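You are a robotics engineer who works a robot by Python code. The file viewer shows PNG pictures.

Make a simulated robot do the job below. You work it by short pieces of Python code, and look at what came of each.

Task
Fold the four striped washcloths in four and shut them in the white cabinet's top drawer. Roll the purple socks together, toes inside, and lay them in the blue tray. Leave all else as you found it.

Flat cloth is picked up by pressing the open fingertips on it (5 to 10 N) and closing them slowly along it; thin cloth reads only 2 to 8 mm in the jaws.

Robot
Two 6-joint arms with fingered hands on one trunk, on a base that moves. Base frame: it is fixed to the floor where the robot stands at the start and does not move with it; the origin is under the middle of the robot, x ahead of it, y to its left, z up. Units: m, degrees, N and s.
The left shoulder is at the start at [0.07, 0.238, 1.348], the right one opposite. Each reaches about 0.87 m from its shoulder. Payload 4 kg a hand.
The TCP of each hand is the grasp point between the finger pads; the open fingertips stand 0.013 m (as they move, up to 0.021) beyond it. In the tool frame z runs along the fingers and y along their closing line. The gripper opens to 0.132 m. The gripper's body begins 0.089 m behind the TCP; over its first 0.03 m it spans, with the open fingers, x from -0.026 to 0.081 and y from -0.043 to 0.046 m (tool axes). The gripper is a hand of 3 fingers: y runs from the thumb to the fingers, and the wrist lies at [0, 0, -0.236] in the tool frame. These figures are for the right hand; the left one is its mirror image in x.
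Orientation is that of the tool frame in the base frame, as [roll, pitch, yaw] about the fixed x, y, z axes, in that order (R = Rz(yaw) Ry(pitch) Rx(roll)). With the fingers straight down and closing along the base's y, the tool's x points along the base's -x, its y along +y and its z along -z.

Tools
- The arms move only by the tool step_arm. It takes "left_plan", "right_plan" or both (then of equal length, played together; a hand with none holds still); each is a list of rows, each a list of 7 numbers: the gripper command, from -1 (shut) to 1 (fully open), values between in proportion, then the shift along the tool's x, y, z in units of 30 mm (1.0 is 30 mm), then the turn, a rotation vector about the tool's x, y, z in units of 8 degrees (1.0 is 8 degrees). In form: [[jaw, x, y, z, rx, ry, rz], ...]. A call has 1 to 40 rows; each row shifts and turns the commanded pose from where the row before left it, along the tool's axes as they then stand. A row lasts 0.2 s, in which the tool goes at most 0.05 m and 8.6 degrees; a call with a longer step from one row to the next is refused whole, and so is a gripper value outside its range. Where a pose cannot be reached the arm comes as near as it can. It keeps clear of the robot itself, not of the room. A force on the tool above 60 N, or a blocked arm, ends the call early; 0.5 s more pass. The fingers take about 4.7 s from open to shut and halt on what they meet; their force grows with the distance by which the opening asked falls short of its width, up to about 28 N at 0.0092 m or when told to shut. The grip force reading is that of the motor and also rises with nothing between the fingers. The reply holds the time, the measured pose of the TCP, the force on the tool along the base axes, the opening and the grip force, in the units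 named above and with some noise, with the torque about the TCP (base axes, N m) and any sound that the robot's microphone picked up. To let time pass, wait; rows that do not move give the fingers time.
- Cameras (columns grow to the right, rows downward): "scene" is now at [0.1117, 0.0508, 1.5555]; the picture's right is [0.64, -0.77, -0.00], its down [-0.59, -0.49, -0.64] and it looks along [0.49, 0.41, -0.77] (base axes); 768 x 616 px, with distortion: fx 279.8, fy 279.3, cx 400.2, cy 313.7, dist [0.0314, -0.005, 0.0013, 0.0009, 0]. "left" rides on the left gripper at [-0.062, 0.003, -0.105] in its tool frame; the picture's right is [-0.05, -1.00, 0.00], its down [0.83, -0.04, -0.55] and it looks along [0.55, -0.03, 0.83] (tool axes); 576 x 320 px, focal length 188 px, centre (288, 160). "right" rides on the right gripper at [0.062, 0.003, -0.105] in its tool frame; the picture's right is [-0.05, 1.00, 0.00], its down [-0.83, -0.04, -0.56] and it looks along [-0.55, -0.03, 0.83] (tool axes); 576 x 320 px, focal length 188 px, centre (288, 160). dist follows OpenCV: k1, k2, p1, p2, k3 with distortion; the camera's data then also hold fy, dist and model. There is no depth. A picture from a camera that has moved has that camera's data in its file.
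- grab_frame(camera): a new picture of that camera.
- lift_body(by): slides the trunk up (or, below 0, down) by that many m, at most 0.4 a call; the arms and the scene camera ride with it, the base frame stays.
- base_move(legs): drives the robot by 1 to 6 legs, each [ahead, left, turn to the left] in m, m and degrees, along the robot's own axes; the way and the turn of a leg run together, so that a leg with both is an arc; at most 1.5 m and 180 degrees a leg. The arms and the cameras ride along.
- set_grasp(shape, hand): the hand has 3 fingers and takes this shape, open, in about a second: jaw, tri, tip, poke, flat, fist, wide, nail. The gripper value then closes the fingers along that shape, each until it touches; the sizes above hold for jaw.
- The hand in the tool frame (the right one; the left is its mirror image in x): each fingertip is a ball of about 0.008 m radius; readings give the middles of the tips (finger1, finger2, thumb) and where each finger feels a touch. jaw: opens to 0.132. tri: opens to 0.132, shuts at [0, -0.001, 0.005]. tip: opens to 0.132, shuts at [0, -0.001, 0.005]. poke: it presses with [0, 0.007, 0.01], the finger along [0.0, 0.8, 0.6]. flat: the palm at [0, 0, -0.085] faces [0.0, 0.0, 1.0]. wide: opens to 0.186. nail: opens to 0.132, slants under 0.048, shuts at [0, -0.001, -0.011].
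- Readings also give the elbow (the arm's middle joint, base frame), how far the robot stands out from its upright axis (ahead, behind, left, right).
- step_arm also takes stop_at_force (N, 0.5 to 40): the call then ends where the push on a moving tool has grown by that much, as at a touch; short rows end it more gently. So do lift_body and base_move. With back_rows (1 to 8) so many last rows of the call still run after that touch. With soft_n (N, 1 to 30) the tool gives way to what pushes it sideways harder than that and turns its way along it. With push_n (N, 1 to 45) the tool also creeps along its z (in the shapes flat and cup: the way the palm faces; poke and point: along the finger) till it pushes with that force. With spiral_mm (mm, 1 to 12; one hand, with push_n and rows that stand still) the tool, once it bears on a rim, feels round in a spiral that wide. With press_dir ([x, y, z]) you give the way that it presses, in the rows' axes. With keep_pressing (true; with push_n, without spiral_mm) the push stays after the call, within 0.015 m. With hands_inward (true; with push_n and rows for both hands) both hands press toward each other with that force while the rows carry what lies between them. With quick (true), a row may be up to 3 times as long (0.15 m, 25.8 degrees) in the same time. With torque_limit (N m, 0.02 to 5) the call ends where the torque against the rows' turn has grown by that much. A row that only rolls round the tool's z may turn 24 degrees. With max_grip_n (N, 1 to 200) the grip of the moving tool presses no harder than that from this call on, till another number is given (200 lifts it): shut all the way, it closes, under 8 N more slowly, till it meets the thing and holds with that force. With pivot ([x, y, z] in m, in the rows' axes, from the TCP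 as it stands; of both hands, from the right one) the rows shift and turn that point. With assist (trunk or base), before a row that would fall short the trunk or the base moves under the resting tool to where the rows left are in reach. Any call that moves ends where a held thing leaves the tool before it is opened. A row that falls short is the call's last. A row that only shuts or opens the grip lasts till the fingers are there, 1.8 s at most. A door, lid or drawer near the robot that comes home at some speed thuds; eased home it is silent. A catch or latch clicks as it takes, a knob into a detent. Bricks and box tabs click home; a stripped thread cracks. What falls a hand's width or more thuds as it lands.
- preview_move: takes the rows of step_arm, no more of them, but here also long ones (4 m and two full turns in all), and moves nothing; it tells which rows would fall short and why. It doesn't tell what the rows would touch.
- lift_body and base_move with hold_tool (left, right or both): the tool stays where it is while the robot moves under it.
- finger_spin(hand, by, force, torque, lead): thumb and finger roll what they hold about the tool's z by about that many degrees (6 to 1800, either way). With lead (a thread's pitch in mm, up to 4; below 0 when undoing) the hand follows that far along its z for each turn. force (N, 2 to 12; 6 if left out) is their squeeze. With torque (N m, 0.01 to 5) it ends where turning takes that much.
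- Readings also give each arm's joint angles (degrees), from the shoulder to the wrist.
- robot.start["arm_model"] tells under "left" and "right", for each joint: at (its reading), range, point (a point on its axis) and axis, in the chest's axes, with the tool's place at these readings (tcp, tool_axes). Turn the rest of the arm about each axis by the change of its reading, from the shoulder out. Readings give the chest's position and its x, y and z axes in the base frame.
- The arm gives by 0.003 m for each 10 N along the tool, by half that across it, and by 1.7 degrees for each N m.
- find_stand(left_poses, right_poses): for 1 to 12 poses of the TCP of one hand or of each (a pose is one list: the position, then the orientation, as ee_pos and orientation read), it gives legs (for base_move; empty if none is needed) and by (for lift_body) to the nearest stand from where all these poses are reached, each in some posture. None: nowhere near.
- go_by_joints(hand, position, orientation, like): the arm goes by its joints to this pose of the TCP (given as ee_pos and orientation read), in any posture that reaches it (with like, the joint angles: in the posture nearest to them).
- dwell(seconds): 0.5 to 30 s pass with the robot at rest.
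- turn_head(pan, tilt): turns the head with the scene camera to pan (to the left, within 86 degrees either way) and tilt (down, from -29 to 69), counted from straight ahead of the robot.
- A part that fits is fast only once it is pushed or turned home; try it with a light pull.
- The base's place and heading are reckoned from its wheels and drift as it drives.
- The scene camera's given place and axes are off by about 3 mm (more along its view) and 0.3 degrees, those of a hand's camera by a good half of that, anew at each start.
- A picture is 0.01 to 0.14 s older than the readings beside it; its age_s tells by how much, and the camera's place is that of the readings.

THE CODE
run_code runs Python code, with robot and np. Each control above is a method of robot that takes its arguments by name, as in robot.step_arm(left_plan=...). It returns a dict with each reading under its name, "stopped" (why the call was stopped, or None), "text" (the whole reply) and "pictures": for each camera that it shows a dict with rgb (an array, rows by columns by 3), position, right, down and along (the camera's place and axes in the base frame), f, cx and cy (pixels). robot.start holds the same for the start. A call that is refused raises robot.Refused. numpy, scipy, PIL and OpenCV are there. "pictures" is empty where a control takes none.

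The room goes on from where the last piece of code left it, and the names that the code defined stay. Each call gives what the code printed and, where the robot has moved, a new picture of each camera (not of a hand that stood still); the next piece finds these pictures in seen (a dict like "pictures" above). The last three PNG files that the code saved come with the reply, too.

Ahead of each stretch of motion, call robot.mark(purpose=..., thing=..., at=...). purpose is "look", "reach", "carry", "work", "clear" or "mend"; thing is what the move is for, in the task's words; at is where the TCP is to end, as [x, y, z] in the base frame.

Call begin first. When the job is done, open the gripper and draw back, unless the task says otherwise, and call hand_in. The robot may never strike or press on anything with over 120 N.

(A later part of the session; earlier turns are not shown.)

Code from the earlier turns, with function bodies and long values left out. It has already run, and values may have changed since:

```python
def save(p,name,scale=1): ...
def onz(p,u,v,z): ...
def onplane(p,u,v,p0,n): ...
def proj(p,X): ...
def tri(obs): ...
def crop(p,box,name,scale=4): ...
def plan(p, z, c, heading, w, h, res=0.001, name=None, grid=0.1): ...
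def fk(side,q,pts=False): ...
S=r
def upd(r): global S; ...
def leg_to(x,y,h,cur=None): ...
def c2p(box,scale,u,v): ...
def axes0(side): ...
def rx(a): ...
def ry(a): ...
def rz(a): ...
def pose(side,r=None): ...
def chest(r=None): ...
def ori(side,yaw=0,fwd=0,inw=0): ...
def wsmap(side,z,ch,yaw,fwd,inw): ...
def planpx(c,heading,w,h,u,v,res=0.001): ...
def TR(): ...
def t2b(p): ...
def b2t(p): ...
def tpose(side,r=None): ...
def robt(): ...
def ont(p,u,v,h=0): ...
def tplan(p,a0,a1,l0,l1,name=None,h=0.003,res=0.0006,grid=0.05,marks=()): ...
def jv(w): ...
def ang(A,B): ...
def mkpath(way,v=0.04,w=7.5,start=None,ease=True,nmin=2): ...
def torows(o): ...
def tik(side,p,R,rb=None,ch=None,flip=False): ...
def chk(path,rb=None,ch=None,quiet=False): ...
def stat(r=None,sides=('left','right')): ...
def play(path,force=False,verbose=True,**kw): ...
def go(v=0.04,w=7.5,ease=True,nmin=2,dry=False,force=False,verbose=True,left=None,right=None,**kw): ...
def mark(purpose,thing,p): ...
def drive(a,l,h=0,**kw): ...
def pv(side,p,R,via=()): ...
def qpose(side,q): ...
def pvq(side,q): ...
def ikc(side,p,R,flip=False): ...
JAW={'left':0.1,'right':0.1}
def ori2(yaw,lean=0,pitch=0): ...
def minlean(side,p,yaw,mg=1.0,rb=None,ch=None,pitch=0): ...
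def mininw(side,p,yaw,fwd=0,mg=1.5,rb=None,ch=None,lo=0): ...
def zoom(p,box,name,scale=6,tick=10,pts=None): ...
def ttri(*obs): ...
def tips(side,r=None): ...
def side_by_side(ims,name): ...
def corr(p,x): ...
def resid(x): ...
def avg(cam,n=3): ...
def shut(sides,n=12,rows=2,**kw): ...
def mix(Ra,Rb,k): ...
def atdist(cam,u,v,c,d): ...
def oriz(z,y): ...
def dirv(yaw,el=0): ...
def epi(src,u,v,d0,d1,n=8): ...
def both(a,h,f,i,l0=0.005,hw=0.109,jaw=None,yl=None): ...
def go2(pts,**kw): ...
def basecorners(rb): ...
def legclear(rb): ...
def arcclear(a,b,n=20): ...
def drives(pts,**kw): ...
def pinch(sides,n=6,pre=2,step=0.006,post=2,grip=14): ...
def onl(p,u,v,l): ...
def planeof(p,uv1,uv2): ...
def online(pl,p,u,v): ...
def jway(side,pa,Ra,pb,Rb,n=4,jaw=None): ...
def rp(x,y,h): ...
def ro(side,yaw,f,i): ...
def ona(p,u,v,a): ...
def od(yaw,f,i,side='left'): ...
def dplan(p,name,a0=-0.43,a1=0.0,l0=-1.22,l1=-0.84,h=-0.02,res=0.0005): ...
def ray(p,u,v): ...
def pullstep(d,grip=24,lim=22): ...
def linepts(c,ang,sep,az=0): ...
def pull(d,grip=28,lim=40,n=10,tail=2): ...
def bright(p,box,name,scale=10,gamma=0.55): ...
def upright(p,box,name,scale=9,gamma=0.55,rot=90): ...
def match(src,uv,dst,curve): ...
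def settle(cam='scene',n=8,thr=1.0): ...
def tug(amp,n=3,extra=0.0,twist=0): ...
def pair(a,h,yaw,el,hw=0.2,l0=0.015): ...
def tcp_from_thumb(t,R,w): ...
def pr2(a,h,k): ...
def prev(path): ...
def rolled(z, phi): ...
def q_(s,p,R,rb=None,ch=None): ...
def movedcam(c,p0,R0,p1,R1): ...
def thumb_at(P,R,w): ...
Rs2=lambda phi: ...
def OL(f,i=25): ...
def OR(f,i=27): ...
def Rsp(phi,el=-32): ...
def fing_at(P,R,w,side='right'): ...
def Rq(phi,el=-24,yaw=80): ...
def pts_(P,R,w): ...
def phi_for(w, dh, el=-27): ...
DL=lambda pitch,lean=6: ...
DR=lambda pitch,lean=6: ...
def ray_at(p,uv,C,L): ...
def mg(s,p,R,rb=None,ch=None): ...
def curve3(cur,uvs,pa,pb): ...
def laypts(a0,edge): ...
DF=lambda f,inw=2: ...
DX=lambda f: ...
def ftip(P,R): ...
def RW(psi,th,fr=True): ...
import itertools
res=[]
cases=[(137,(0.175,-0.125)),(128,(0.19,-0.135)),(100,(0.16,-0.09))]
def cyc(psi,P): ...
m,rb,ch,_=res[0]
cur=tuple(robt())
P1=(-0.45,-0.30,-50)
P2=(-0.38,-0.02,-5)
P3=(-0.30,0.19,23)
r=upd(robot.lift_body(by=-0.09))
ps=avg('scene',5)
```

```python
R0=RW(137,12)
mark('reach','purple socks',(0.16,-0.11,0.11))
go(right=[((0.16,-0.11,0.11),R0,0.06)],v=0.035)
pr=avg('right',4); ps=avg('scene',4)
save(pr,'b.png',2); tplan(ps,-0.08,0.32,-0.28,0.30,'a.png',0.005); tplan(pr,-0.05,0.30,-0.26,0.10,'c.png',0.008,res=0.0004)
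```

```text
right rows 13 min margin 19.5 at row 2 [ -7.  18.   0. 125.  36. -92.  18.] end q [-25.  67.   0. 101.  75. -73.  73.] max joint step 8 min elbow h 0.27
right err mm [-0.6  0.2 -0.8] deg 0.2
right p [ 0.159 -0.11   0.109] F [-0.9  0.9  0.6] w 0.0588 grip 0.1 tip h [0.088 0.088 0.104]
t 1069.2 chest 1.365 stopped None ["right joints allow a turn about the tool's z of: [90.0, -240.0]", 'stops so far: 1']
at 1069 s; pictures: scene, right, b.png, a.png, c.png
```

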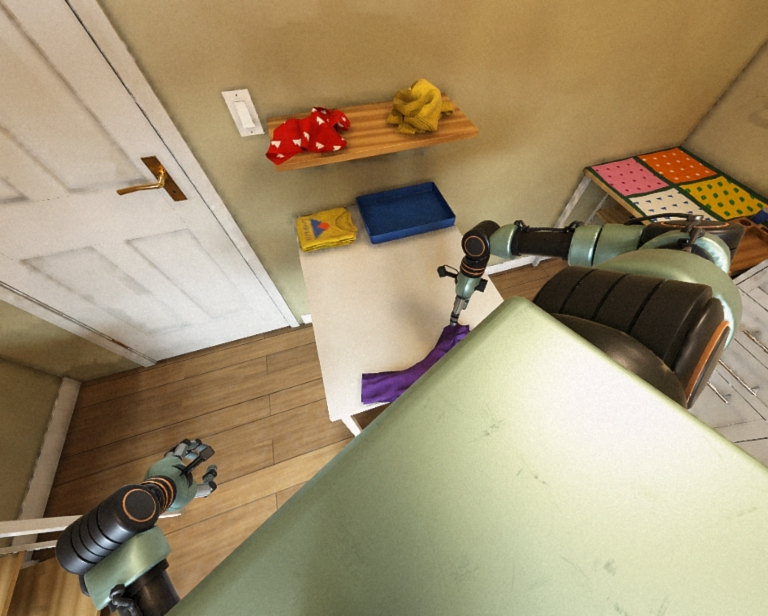

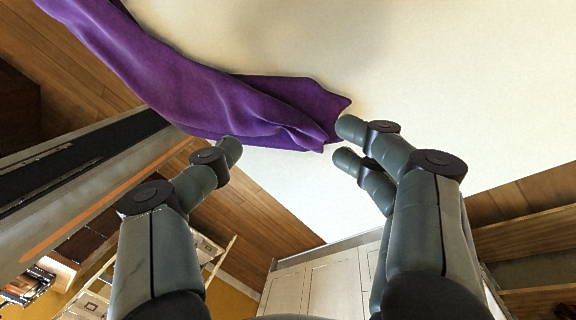

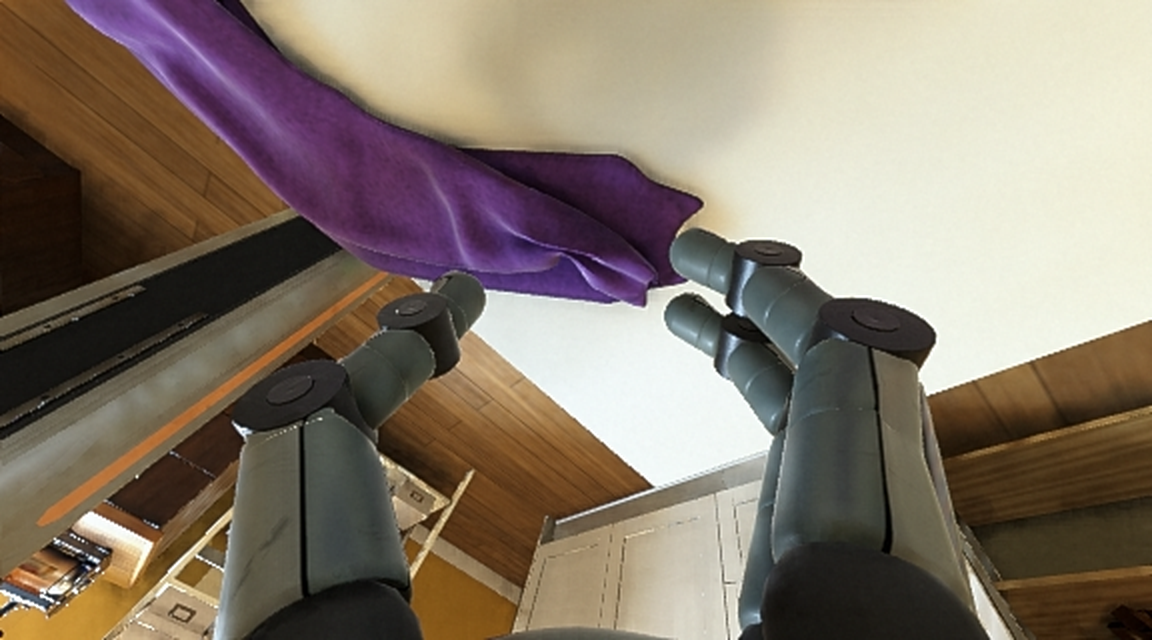

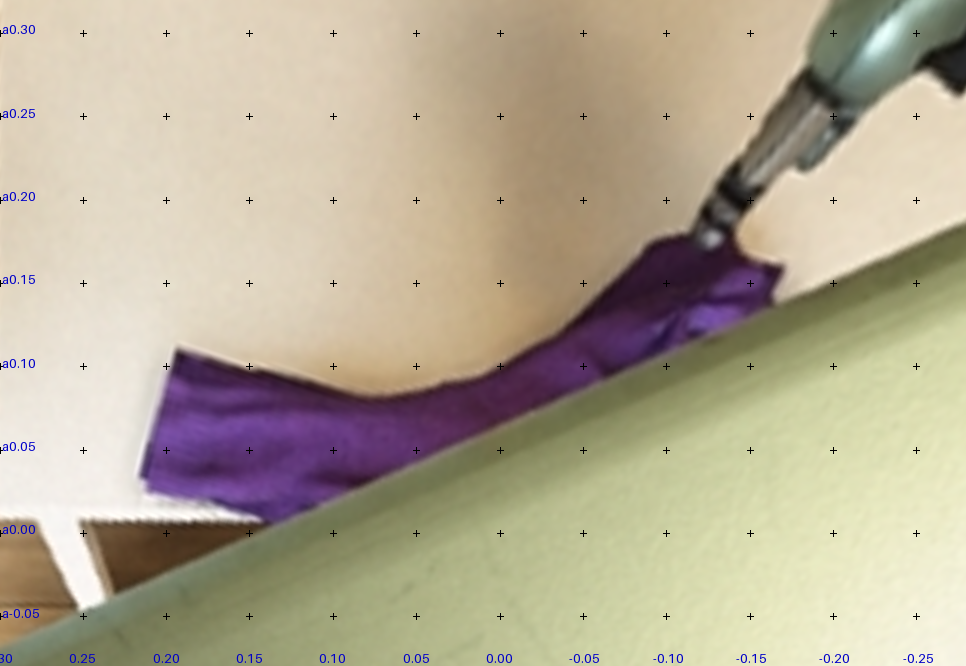

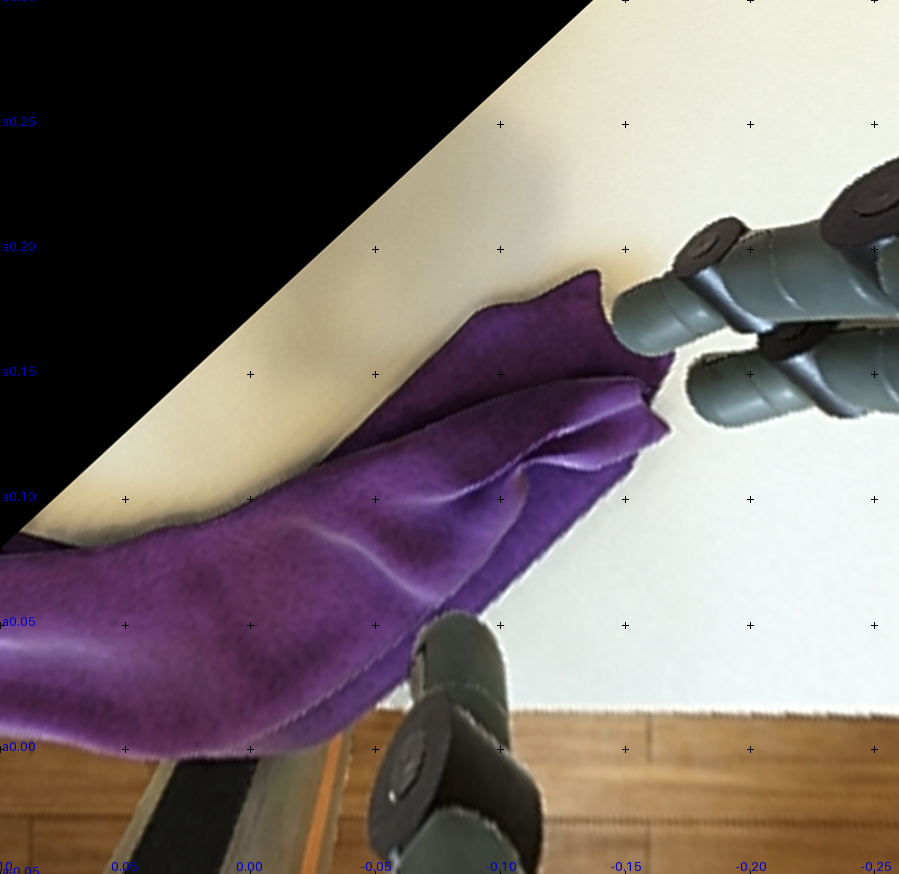

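```python
def st(s,t,h,psi=135):
    d=dirv(psi-180,0); n=dirv(psi-90,0); return s*d+t*n+np.array([0,0,h])
pr0=pr
R0=RW(135,6)
P=st(0.199,-0.004,0.048); print(P)
mark('reach','purple socks',st(0.199,-0.004,0.016))
go(right=[(P,R0,0.034)],v=0.02)
pr=avg('right',4)
save(pr,'b.png',2); zoom(pr0,(230,60,380,170),'a.png',7); zoom(pr,(200,50,400,200),'c.png',6)
```

```text
[ 0.138 -0.144  0.048]
right rows 6 min margin 35.2 at row 6 [-31.  61.   0.  98.  63. -65.  74.] end q [-31.  61.   0.  98.  63. -65.  74.] max joint step 3 min elbow h 0.44
right err mm [0.7 0.  0.7] deg 0.3
right p [ 0.139 -0.144  0.049] F [-1.   1.1  0.4] w 0.0328 grip 0.1 tip h [0.034 0.033 0.04 ]
t 1070.9 chest 1.365 stopped None ["right joints allow a turn about the tool's z of: [90.0, -240.0]", 'stops so far: 1']
at 1071 s; pictures: scene, right, b.png, a.png, c.png
```

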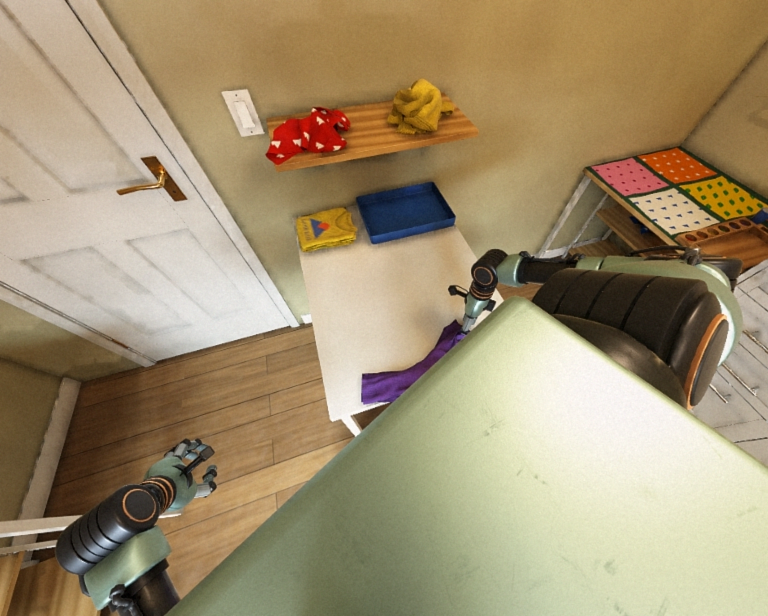

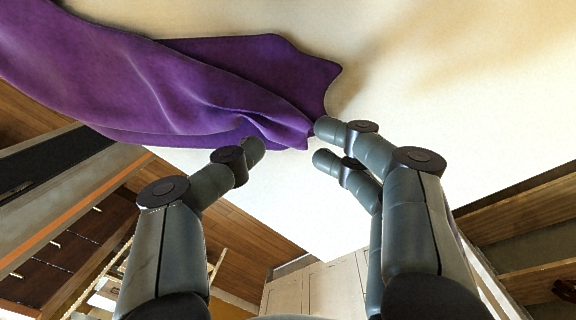

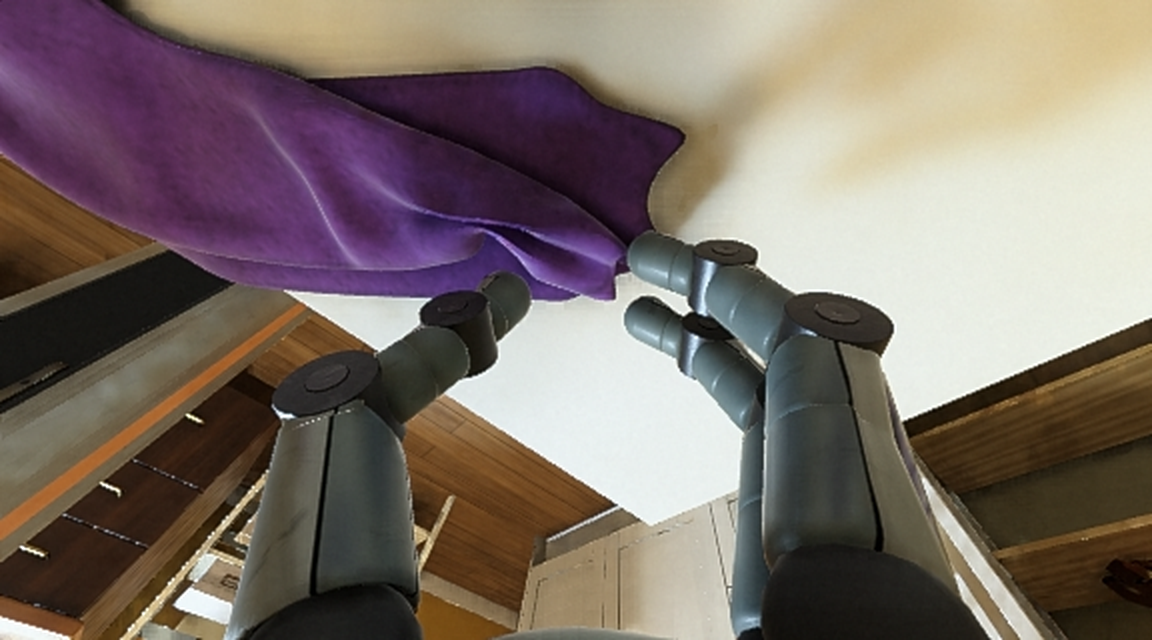

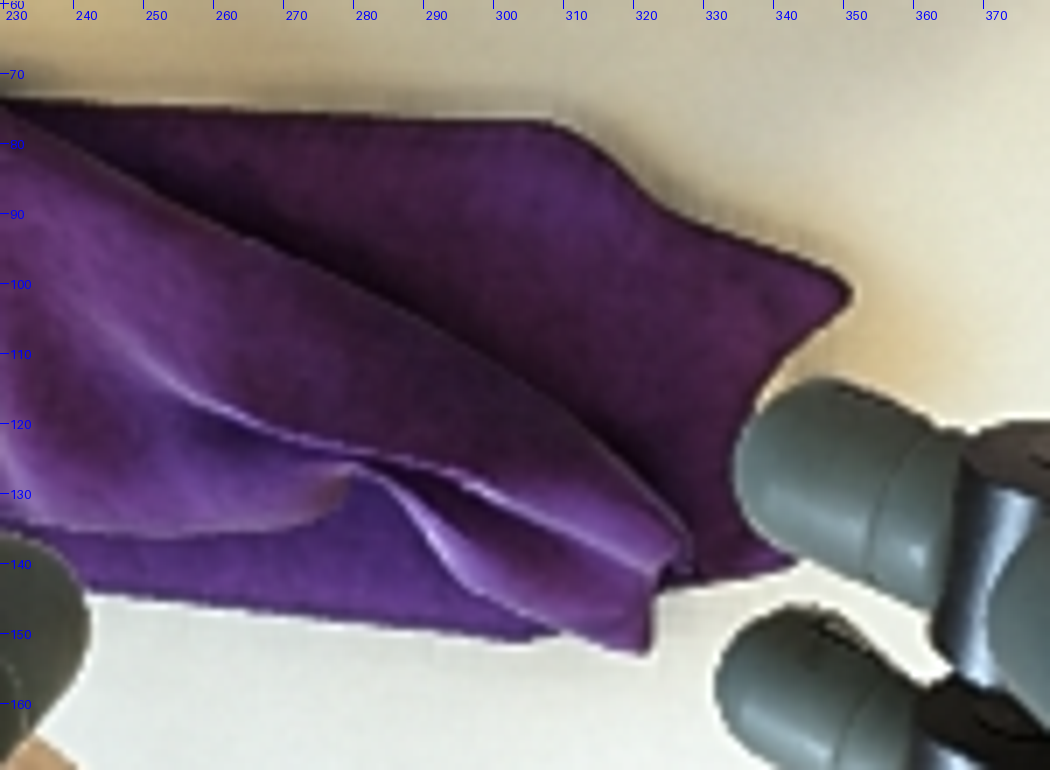

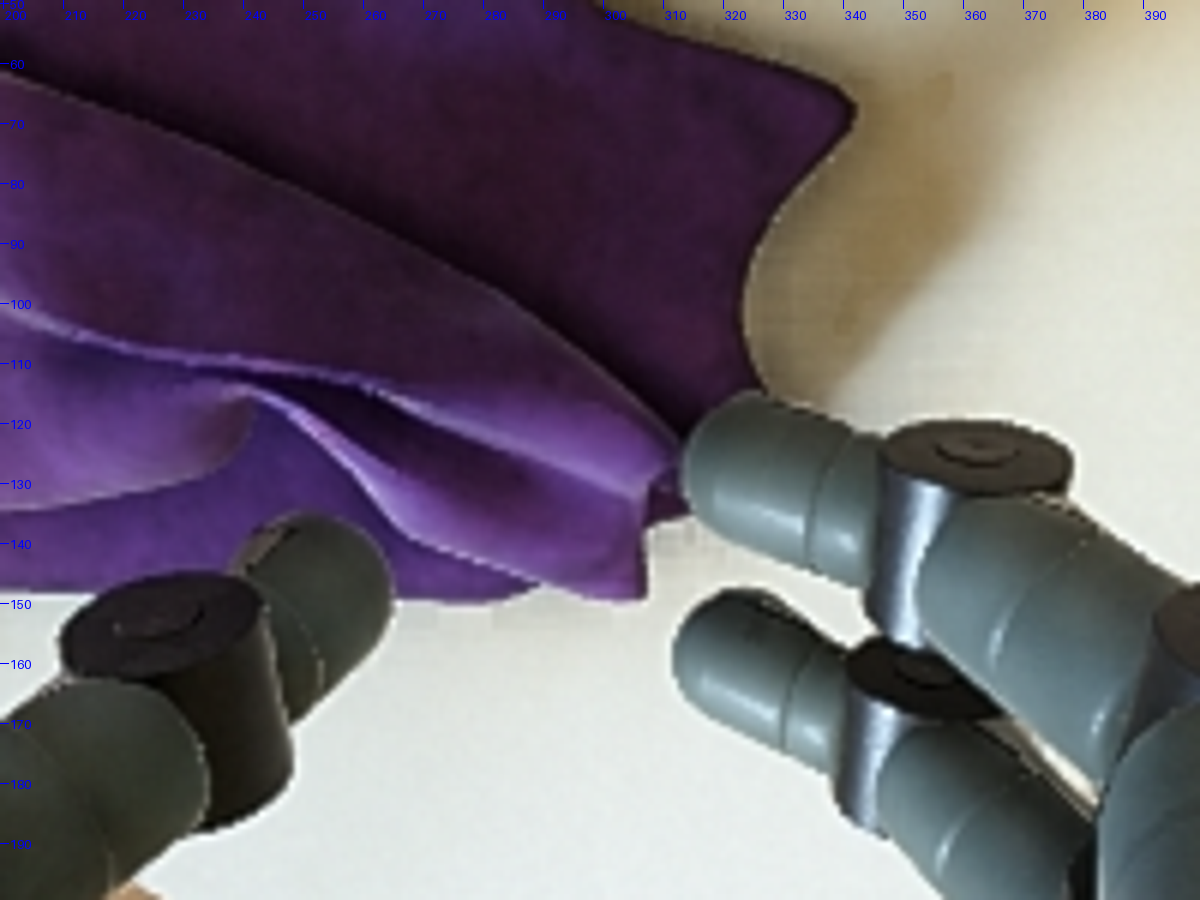

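```python
def sth(X,psi=135): return np.array([X@dirv(psi-180,0),X@dirv(psi-90,0),X[2]]).round(3)
for nm,a,b in [('low far corner',(351,101.5),(342,68)),('up near corner',(322,153),(307,149.5)),('ridge end',(323,141),(306,133)),('pleat',(280,126),(241,114)),('low shoulder',(306,77),(272,34)),('low near shoulder',(305,151),(278,150))]:
    X,e=ttri((pr0,)+a,(pr,)+b); print(nm,sth(X),e)
print('concave',sth(ont(pr,323.5,100,0.004)),'near corner',sth(ont(pr0,343,140,0.004)), 'up far edge',sth(ont(pr,283,99,0.009)),sth(ont(pr,245,78,0.009)))
print([sth(x) for x in tips('right')])
```

```text
low far corner [0.234 0.036 0.004] [0.1 0.1]
up near corner [ 0.209 -0.029  0.007] [0.1 0.1]
ridge end [ 0.209 -0.017 -0.003] [0.4 0.5]
pleat [0.16  0.011 0.022] [0. 0.]
low shoulder [0.186 0.059 0.003] [0.2 0.3]
low near shoulder [0.194 0.004 0.062] [1.1 1.8]
concave [0.222 0.014 0.004] near corner [ 0.233 -0.01   0.004] up far edge [0.191 0.017 0.009] [0.164 0.033 0.009]
[array([0.223, 0.009, 0.042]), array([ 0.221, -0.016,  0.041]), array([ 0.176, -0.004,  0.048])]
at 1071 s; pictures: none, as the robot has not moved
```

```python
R0=RW(135,5)
mark('reach','purple socks',st(0.19,0.0,0.016))
go(right=[(st(0.19,0.0,0.028),R0,0.034)],v=0.01,verbose=False)
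go(right=[(st(0.19,0.0,0.010),R0,0.034)],v=0.003,ease=False,stop_at_force=3)
mark('work','purple socks',st(0.19,0.0,0.016))
pinch(['right'],5,pre=2,step=0.005,post=2,grip=9)
pr=avg('right',3); save(pr,'b.png',2)
```

```text
right rows 7 min margin 38.2 at row 1 [-28.  53.   0.  97.  56. -68.  72.] end q [-26.  50.   0.  94.  53. -68.  69.] max joint step 1 min elbow h 0.39
right err mm [ 0.1 -0.1 10.2] deg 0.2
right p [ 0.134 -0.134  0.02 ] F [-1.5  0.8  1.7] w 0.0347 grip 0.1 tip h [0.005 0.005 0.011]
t 1073.8 chest 1.365 stopped stopped in row 5 (right hand): the force on the tool changed by as much as was asked; the commanded pose now lies on the row's line, as far along as the tool got ["right joints allow a turn about the tool's z of: [100.0, -240.0]", 'stops so far: 1', "stopped in row 5 (right hand): the force on the tool changed by as much as was asked; the commanded pose now lies on the row's line, as far along as the tool got"]
right p [ 0.134 -0.134  0.017] F [-1.2  0.3  3.7] w 0.0081 grip 8.7 tip h [0.004 0.005 0.008]
t 1078.1 chest 1.365 stopped None ['left_mean force: [-0.4, -0.08, 0.99]', 'right_mean force: [-0.16, -0.94, 3.96]', "right joints allow a turn about the tool's z of: [100.0, -240.0]", 'stops so far: 1']
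at 1078 s; pictures: scene, right, b.png
```

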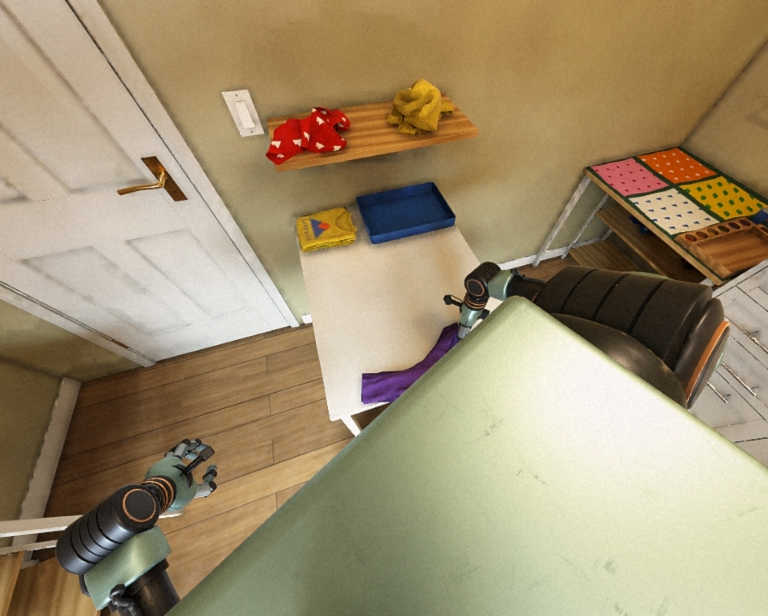

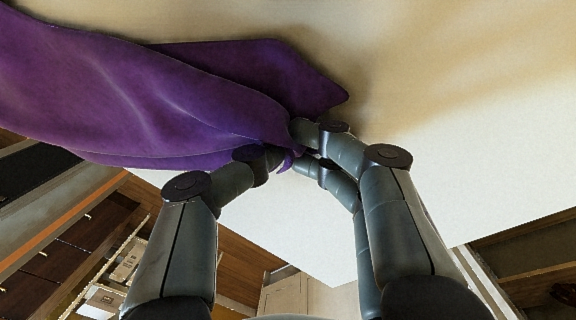

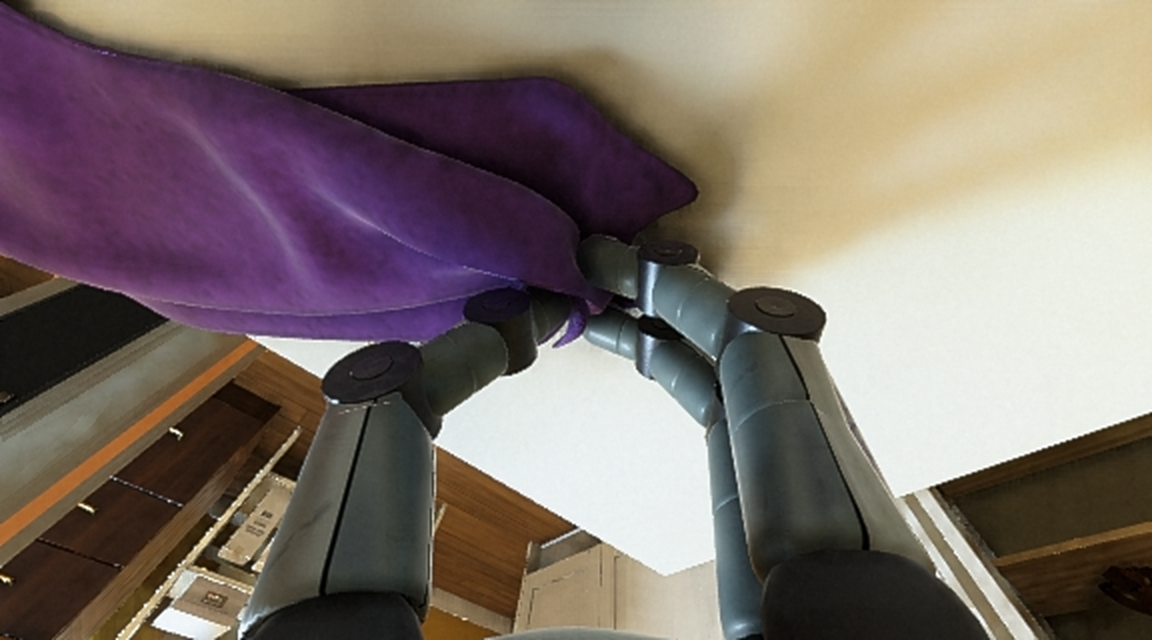

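```python
mark('work','purple socks',st(0.192,0.004,0.042))
go(right=[(st(0.192,0.004,0.042),R0,None)],v=0.008)
pr=avg('right',3); save(pr,'b.png',2); ps=avg('scene',3); zoom(ps,(400,290,500,380),'a.png',10)
```

```text
right rows 6 min margin 37.3 at row 6 [-29.  57.   0.  99.  59. -68.  74.] end q [-29.  57.   0.  99.  59. -68.  74.] max joint step 1 min elbow h 0.39
right err mm [-0.9  0.1 -1.4] deg 0.2
right p [ 0.138 -0.133  0.041] F [-1.2  0.8  0.5] w 0.0059 grip 9.1 tip h [0.028 0.028 0.032]
t 1079.8 chest 1.365 stopped None ["right joints allow a turn about the tool's z of: [90.0, -240.0]", 'stops so far: 1']
at 1080 s; pictures: scene, right, b.png, a.png
```

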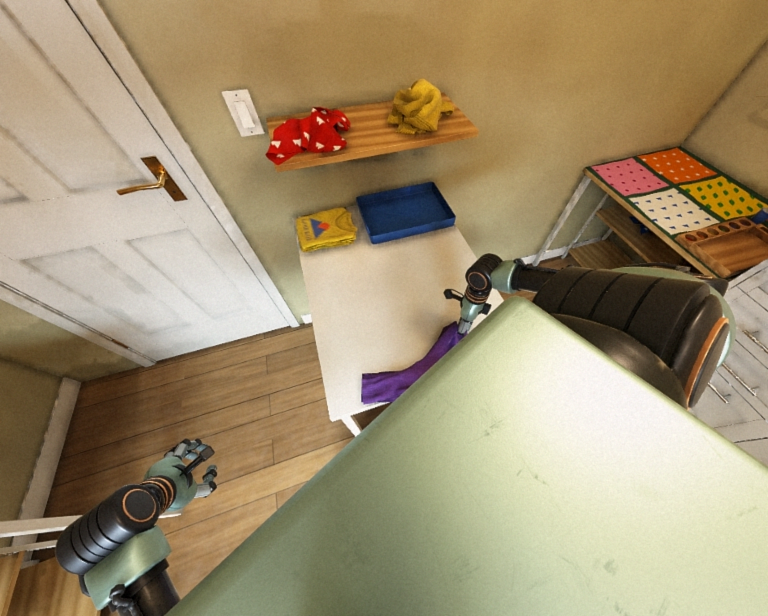

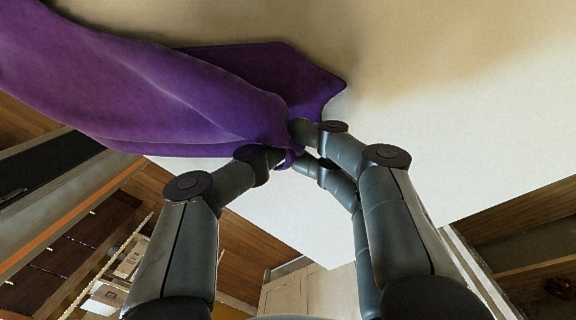

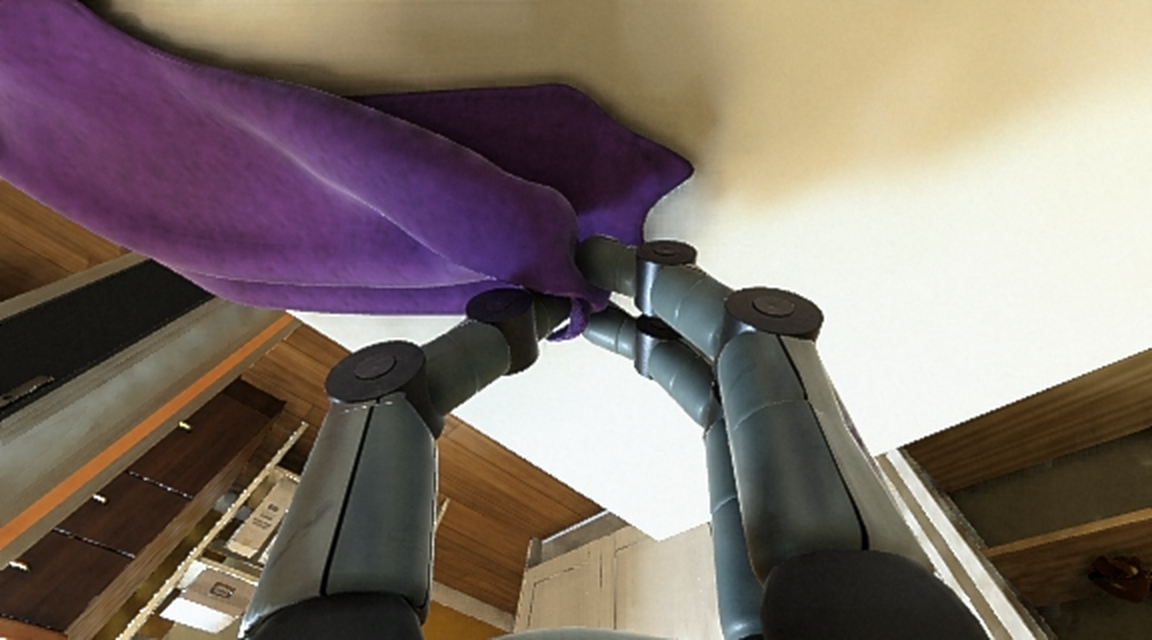

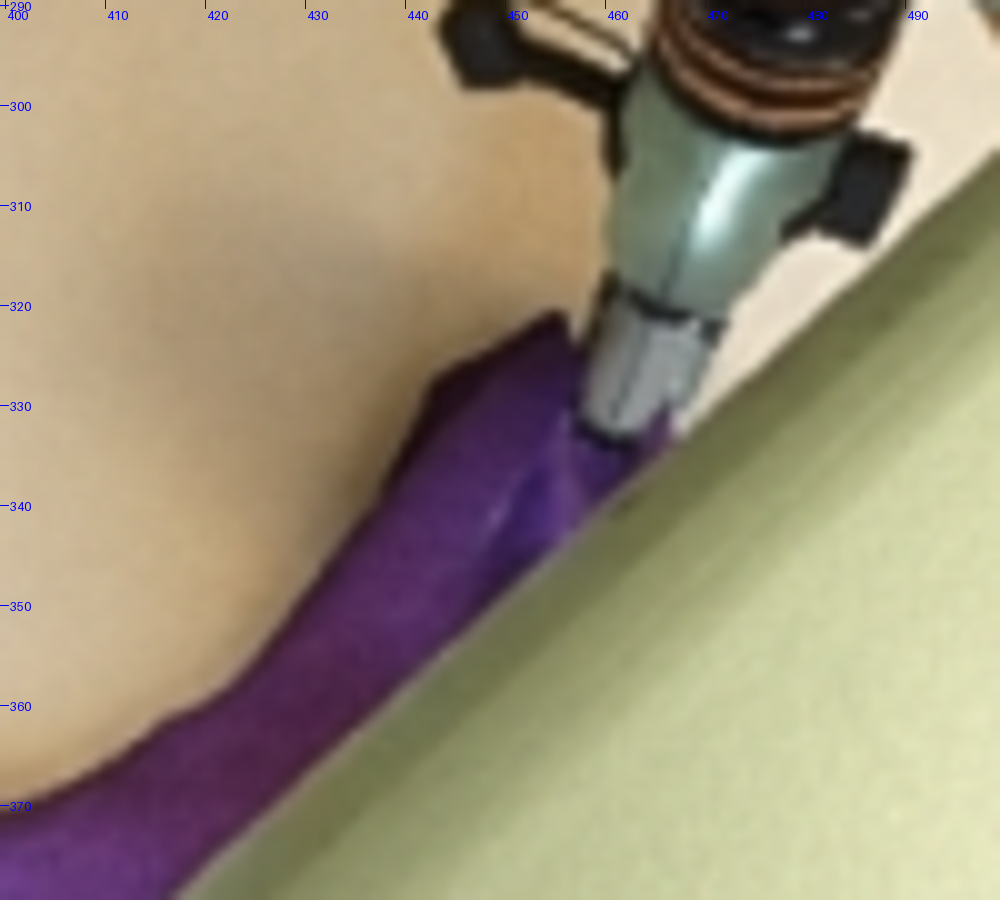

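```python
def span(sT,hT,sF,hF,t,psi=135):
    "pose from the thumb tip centre (front) and the finger tip centres (rear)"
    d=np.hypot(sF-sT,hF-hT); th=np.degrees(np.arctan2(hT-hF,sF-sT))-np.degrees(0.001/d)
    R=RW(psi,th); w=d-0.017
    return (thumb_at(st(sT,t,hT,psi),R,w),R,w)
T0_=0.012
mark('mend','purple socks',span(0.162,0.021,0.243,0.012,T0_)[0])
go(right=[(thumb_at(st(0.163,T0_,0.021),R0,0.006),R0,None)],v=0.009,verbose=False)
JAW['right']=0.006
go(right=[span(0.163,0.021,0.195,0.021,T0_),span(0.162,0.022,0.243,0.02,T0_),span(0.162,0.022,0.245,0.013,T0_)],v=0.008)
print([sth(x) for x in tips('right')])
pr=avg('right',3); save(pr,'b.png',2)
```

```text
right rows 12 min margin 38.3 at row 3 [-28.  49.   0. 102.  43. -70.  78.] end q [-23.  51.   0.  92.  56. -71.  68.] max joint step 5 min elbow h 0.39
right err mm [ 0.5  0.9 -0.4] deg 0.3
right p [ 0.154 -0.135  0.021] F [-1.   0.8  0.7] w 0.0655 grip 0.0 tip h [0.005 0.005 0.014]
t 1084.2 chest 1.365 stopped None ["right joints allow a turn about the tool's z of: [100.0, -240.0]", 'stops so far: 1']
[array([0.244, 0.025, 0.013]), array([0.244, 0.001, 0.013]), array([0.162, 0.013, 0.022])]
at 1084 s; pictures: scene, right, b.png
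```

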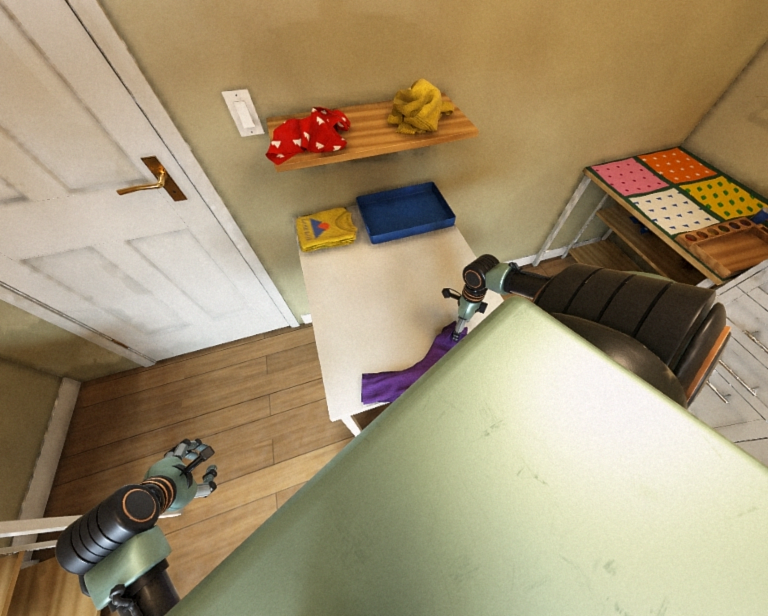

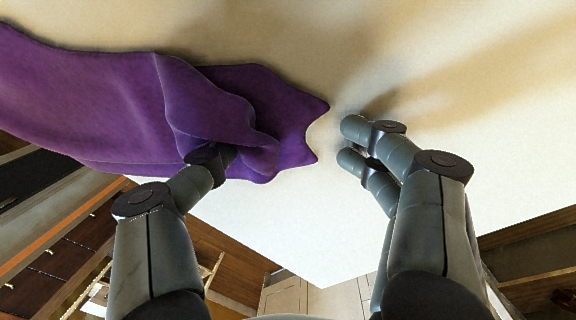

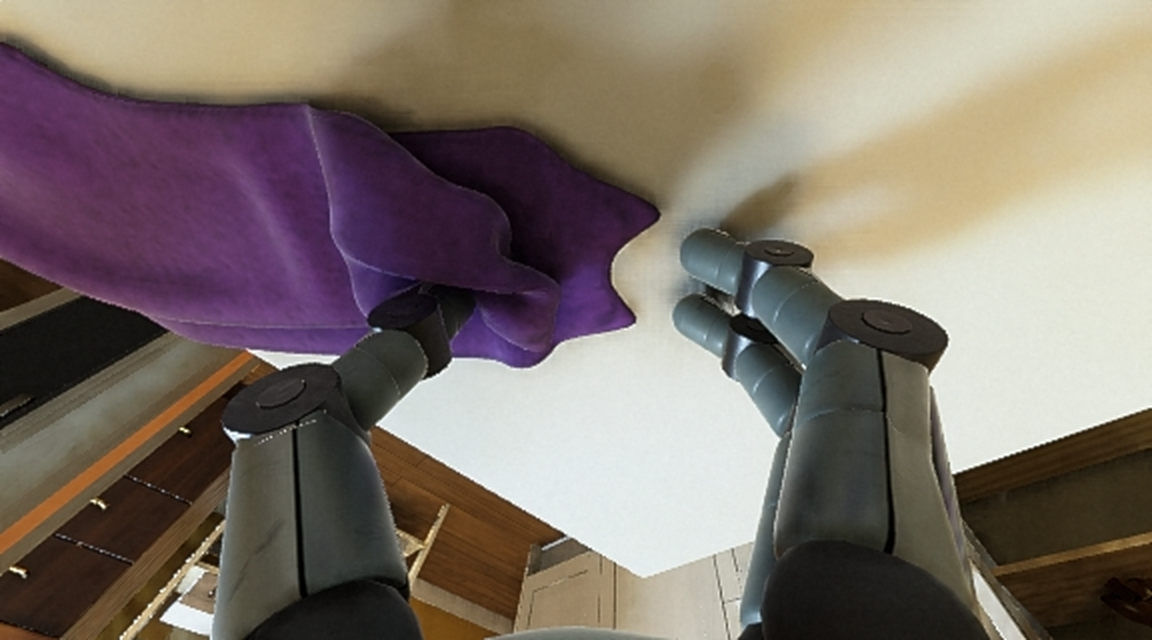

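```python
p,R=tpose('right')
mark('reach','purple socks',p-[0,0,0.005])
go(right=[(p-[0,0,0.008],R,None)],v=0.002,ease=False,stop_at_force=2.5)
print([sth(x) for x in tips('right')], S.get('right_touch'))
pr=avg('right',3); zoom(pr,(120,40,420,220),'b.png',4)
```

```text
right rows 4 min margin 43.8 at row 1 [-22.  50.   0.  91.  55. -71.  67.] end q [-21.  49.   0.  90.  55. -71.  66.] max joint step 0 min elbow h 0.38
right err mm [ 0.2 -0.   7. ] deg 0.1
right p [ 0.154 -0.135  0.02 ] F [-1.3  0.9  1.2] w 0.0658 grip 0.1 tip h [0.004 0.004 0.013]
t 1085.3 chest 1.365 stopped stopped in row 2 (right hand): the force on the tool changed by as much as was asked; the commanded pose now lies on the row's line, as far along as the tool got ['right_touch: [[0.0075, 0.042, 0.0155], -, -]', "right joints allow a turn about the tool's z of: [100.0, -240.0]", 'stops so far: 1', "stopped in row 2 (right hand): the force on the tool changed by as much as was asked; the commanded pose now lies on the row's line, as far along as the tool got"]
[array([0.245, 0.025, 0.012]), array([0.244, 0.001, 0.012]), array([0.162, 0.013, 0.021])] [[0.0075, 0.042, 0.0155], None, None]
at 1085 s; pictures: scene, b.png
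```

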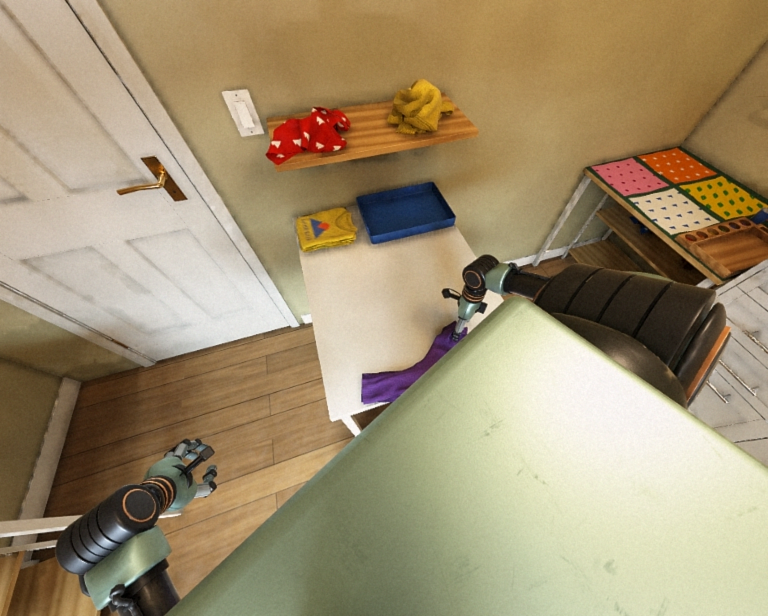

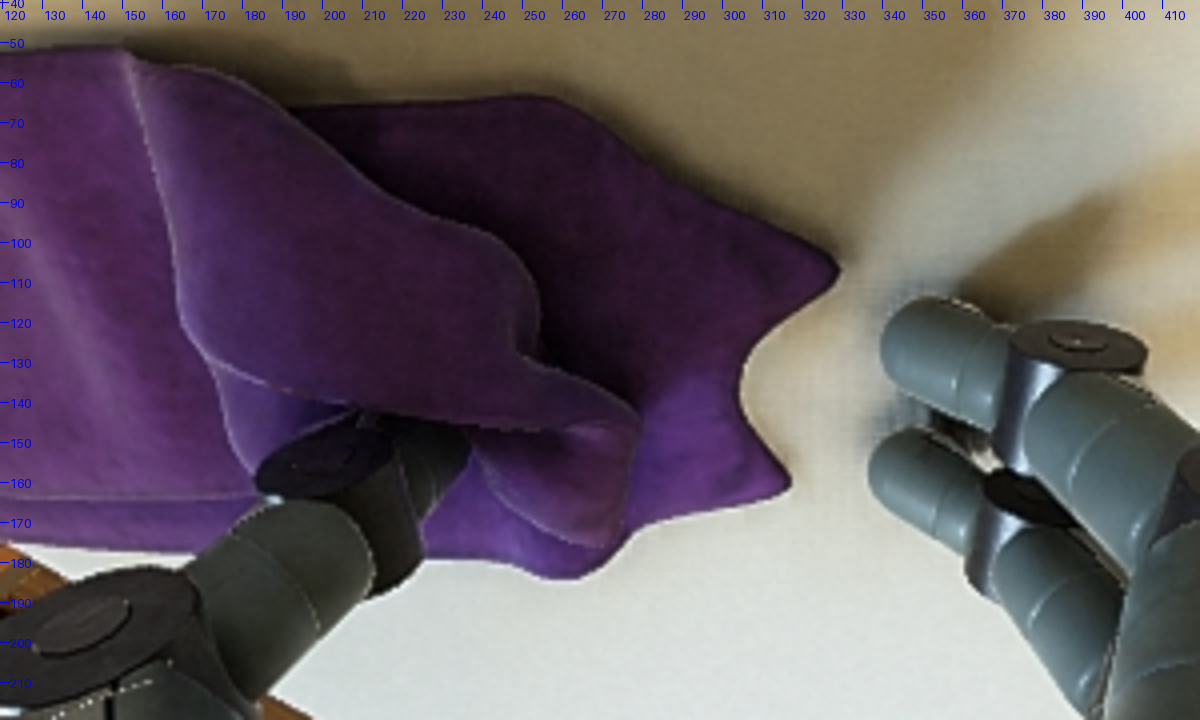

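```python
HT=0.0117
mark('work','purple socks',span(0.162,0.017,0.198,HT,T0_)[0])
go(right=[span(0.162,0.0175,0.232,HT,T0_),span(0.162,0.017,0.198,HT,T0_)],v=0.0035,ease=False,max_grip_n=9)
print([sth(x) for x in tips('right')], S.get('right_touch'))
pr=avg('right',3); zoom(pr,(120,40,420,220),'b.png',4)
```

```text
right rows 8 min margin 42.0 at row 7 [-24.  49.   0.  95.  54. -71.  70.] end q [-24.  49.   0.  95.  55. -71.  70.] max joint step 1 min elbow h 0.38
right err mm [-0.7 -1.   0.1] deg 0.2
right p [ 0.136 -0.12   0.019] F [-1.1  0.8  0.9] w 0.0216 grip 4.8 tip h [0.004 0.005 0.009]
t 1087.5 chest 1.365 stopped None ["right joints allow a turn about the tool's z of: [100.0, -240.0]", 'stops so far: 1']
[array([0.198, 0.023, 0.012]), array([ 0.2  , -0.001,  0.013]), array([0.163, 0.011, 0.017])] None
at 1088 s; pictures: scene, right, b.png
```

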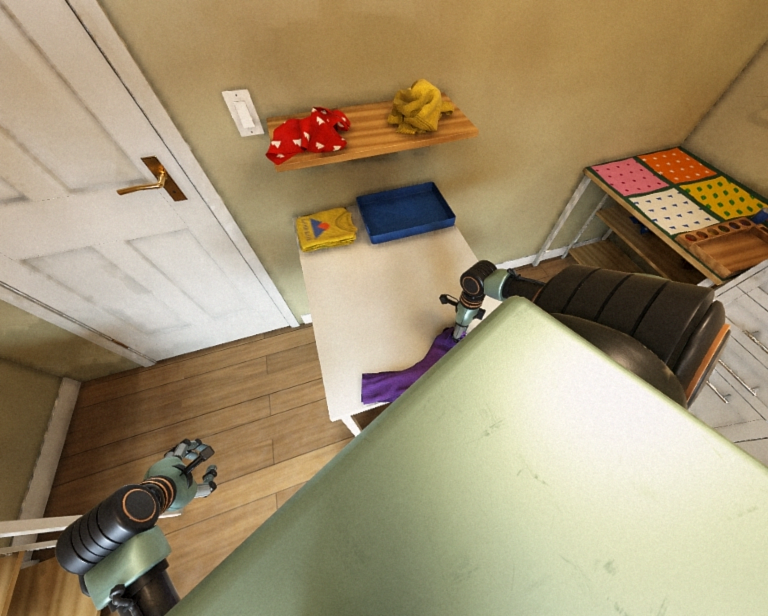

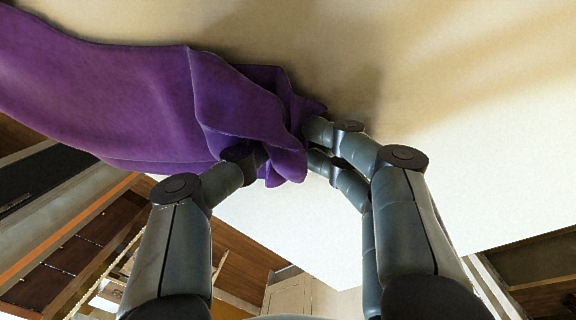

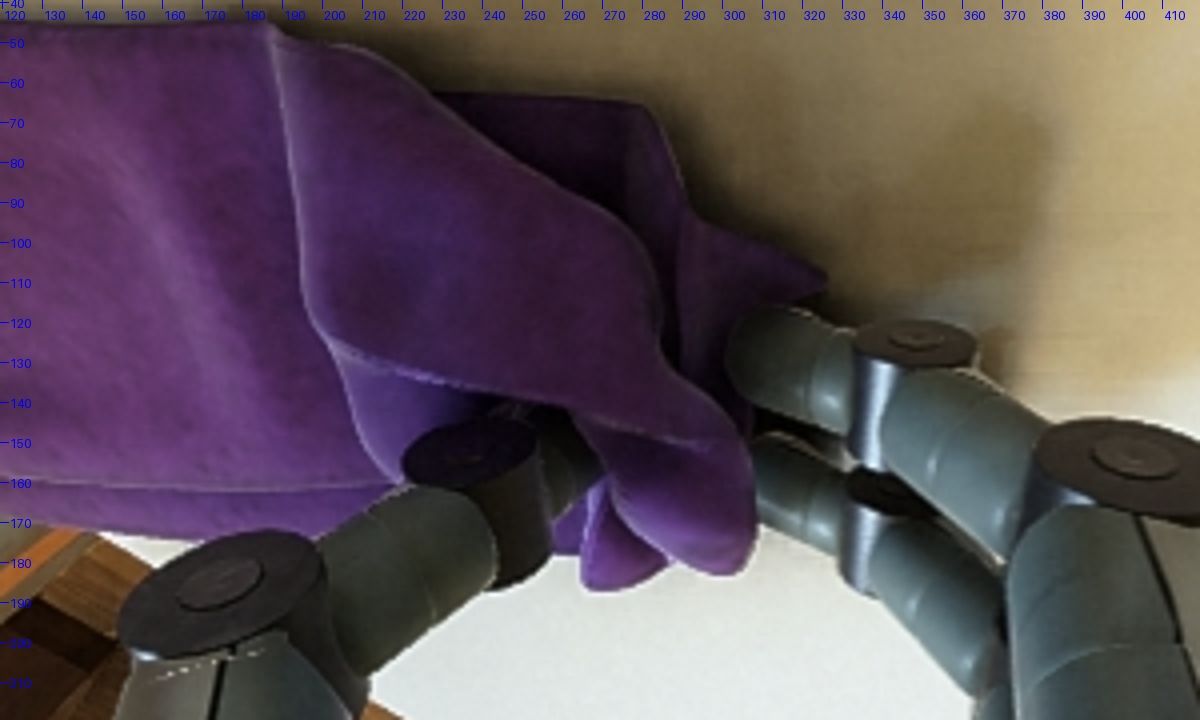

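```python
shut(['right'],10)
p,R=tpose('right')
P=st(0.20,0.035,0.04); mark('work','purple socks',P)
go(right=[(p+[0,0,0.012],R,None),(P,R,None)],v=0.008)
pr=avg('right',3); save(pr,'b.png',2); ps=avg('scene',3); zoom(ps,(350,290,500,410),'a.png',7)
```

```text
right p [ 0.136 -0.12   0.019] F [-1.2  0.7  0.9] w 0.0 grip 9.6 tip h [0.004 0.004 0.007]
t 1089.7 chest 1.365 stopped None ['left_mean force: [-0.46, -0.19, 0.93]', 'right_mean force: [-0.63, -1.13, 1.0]', "right joints allow a turn about the tool's z of: [100.0, -240.0]", 'stops so far: 1']
right rows 8 min margin 39.2 at row 8 [-19.  50.   0.  93.  56. -76.  69.] end q [-19.  50.   0.  93.  56. -76.  69.] max joint step 2 min elbow h 0.38
right err mm [ 0.8  0.1 -0.1] deg 0.1
right p [ 0.167 -0.117  0.04 ] F [-1.3  0.8  0.5] w 0.0 grip 10.6 tip h [0.025 0.025 0.028]
t 1092.2 chest 1.365 stopped None ["right joints allow a turn about the tool's z of: [100.0, -240.0]", 'stops so far: 1']
at 1092 s; pictures: scene, right, b.png, a.png
```

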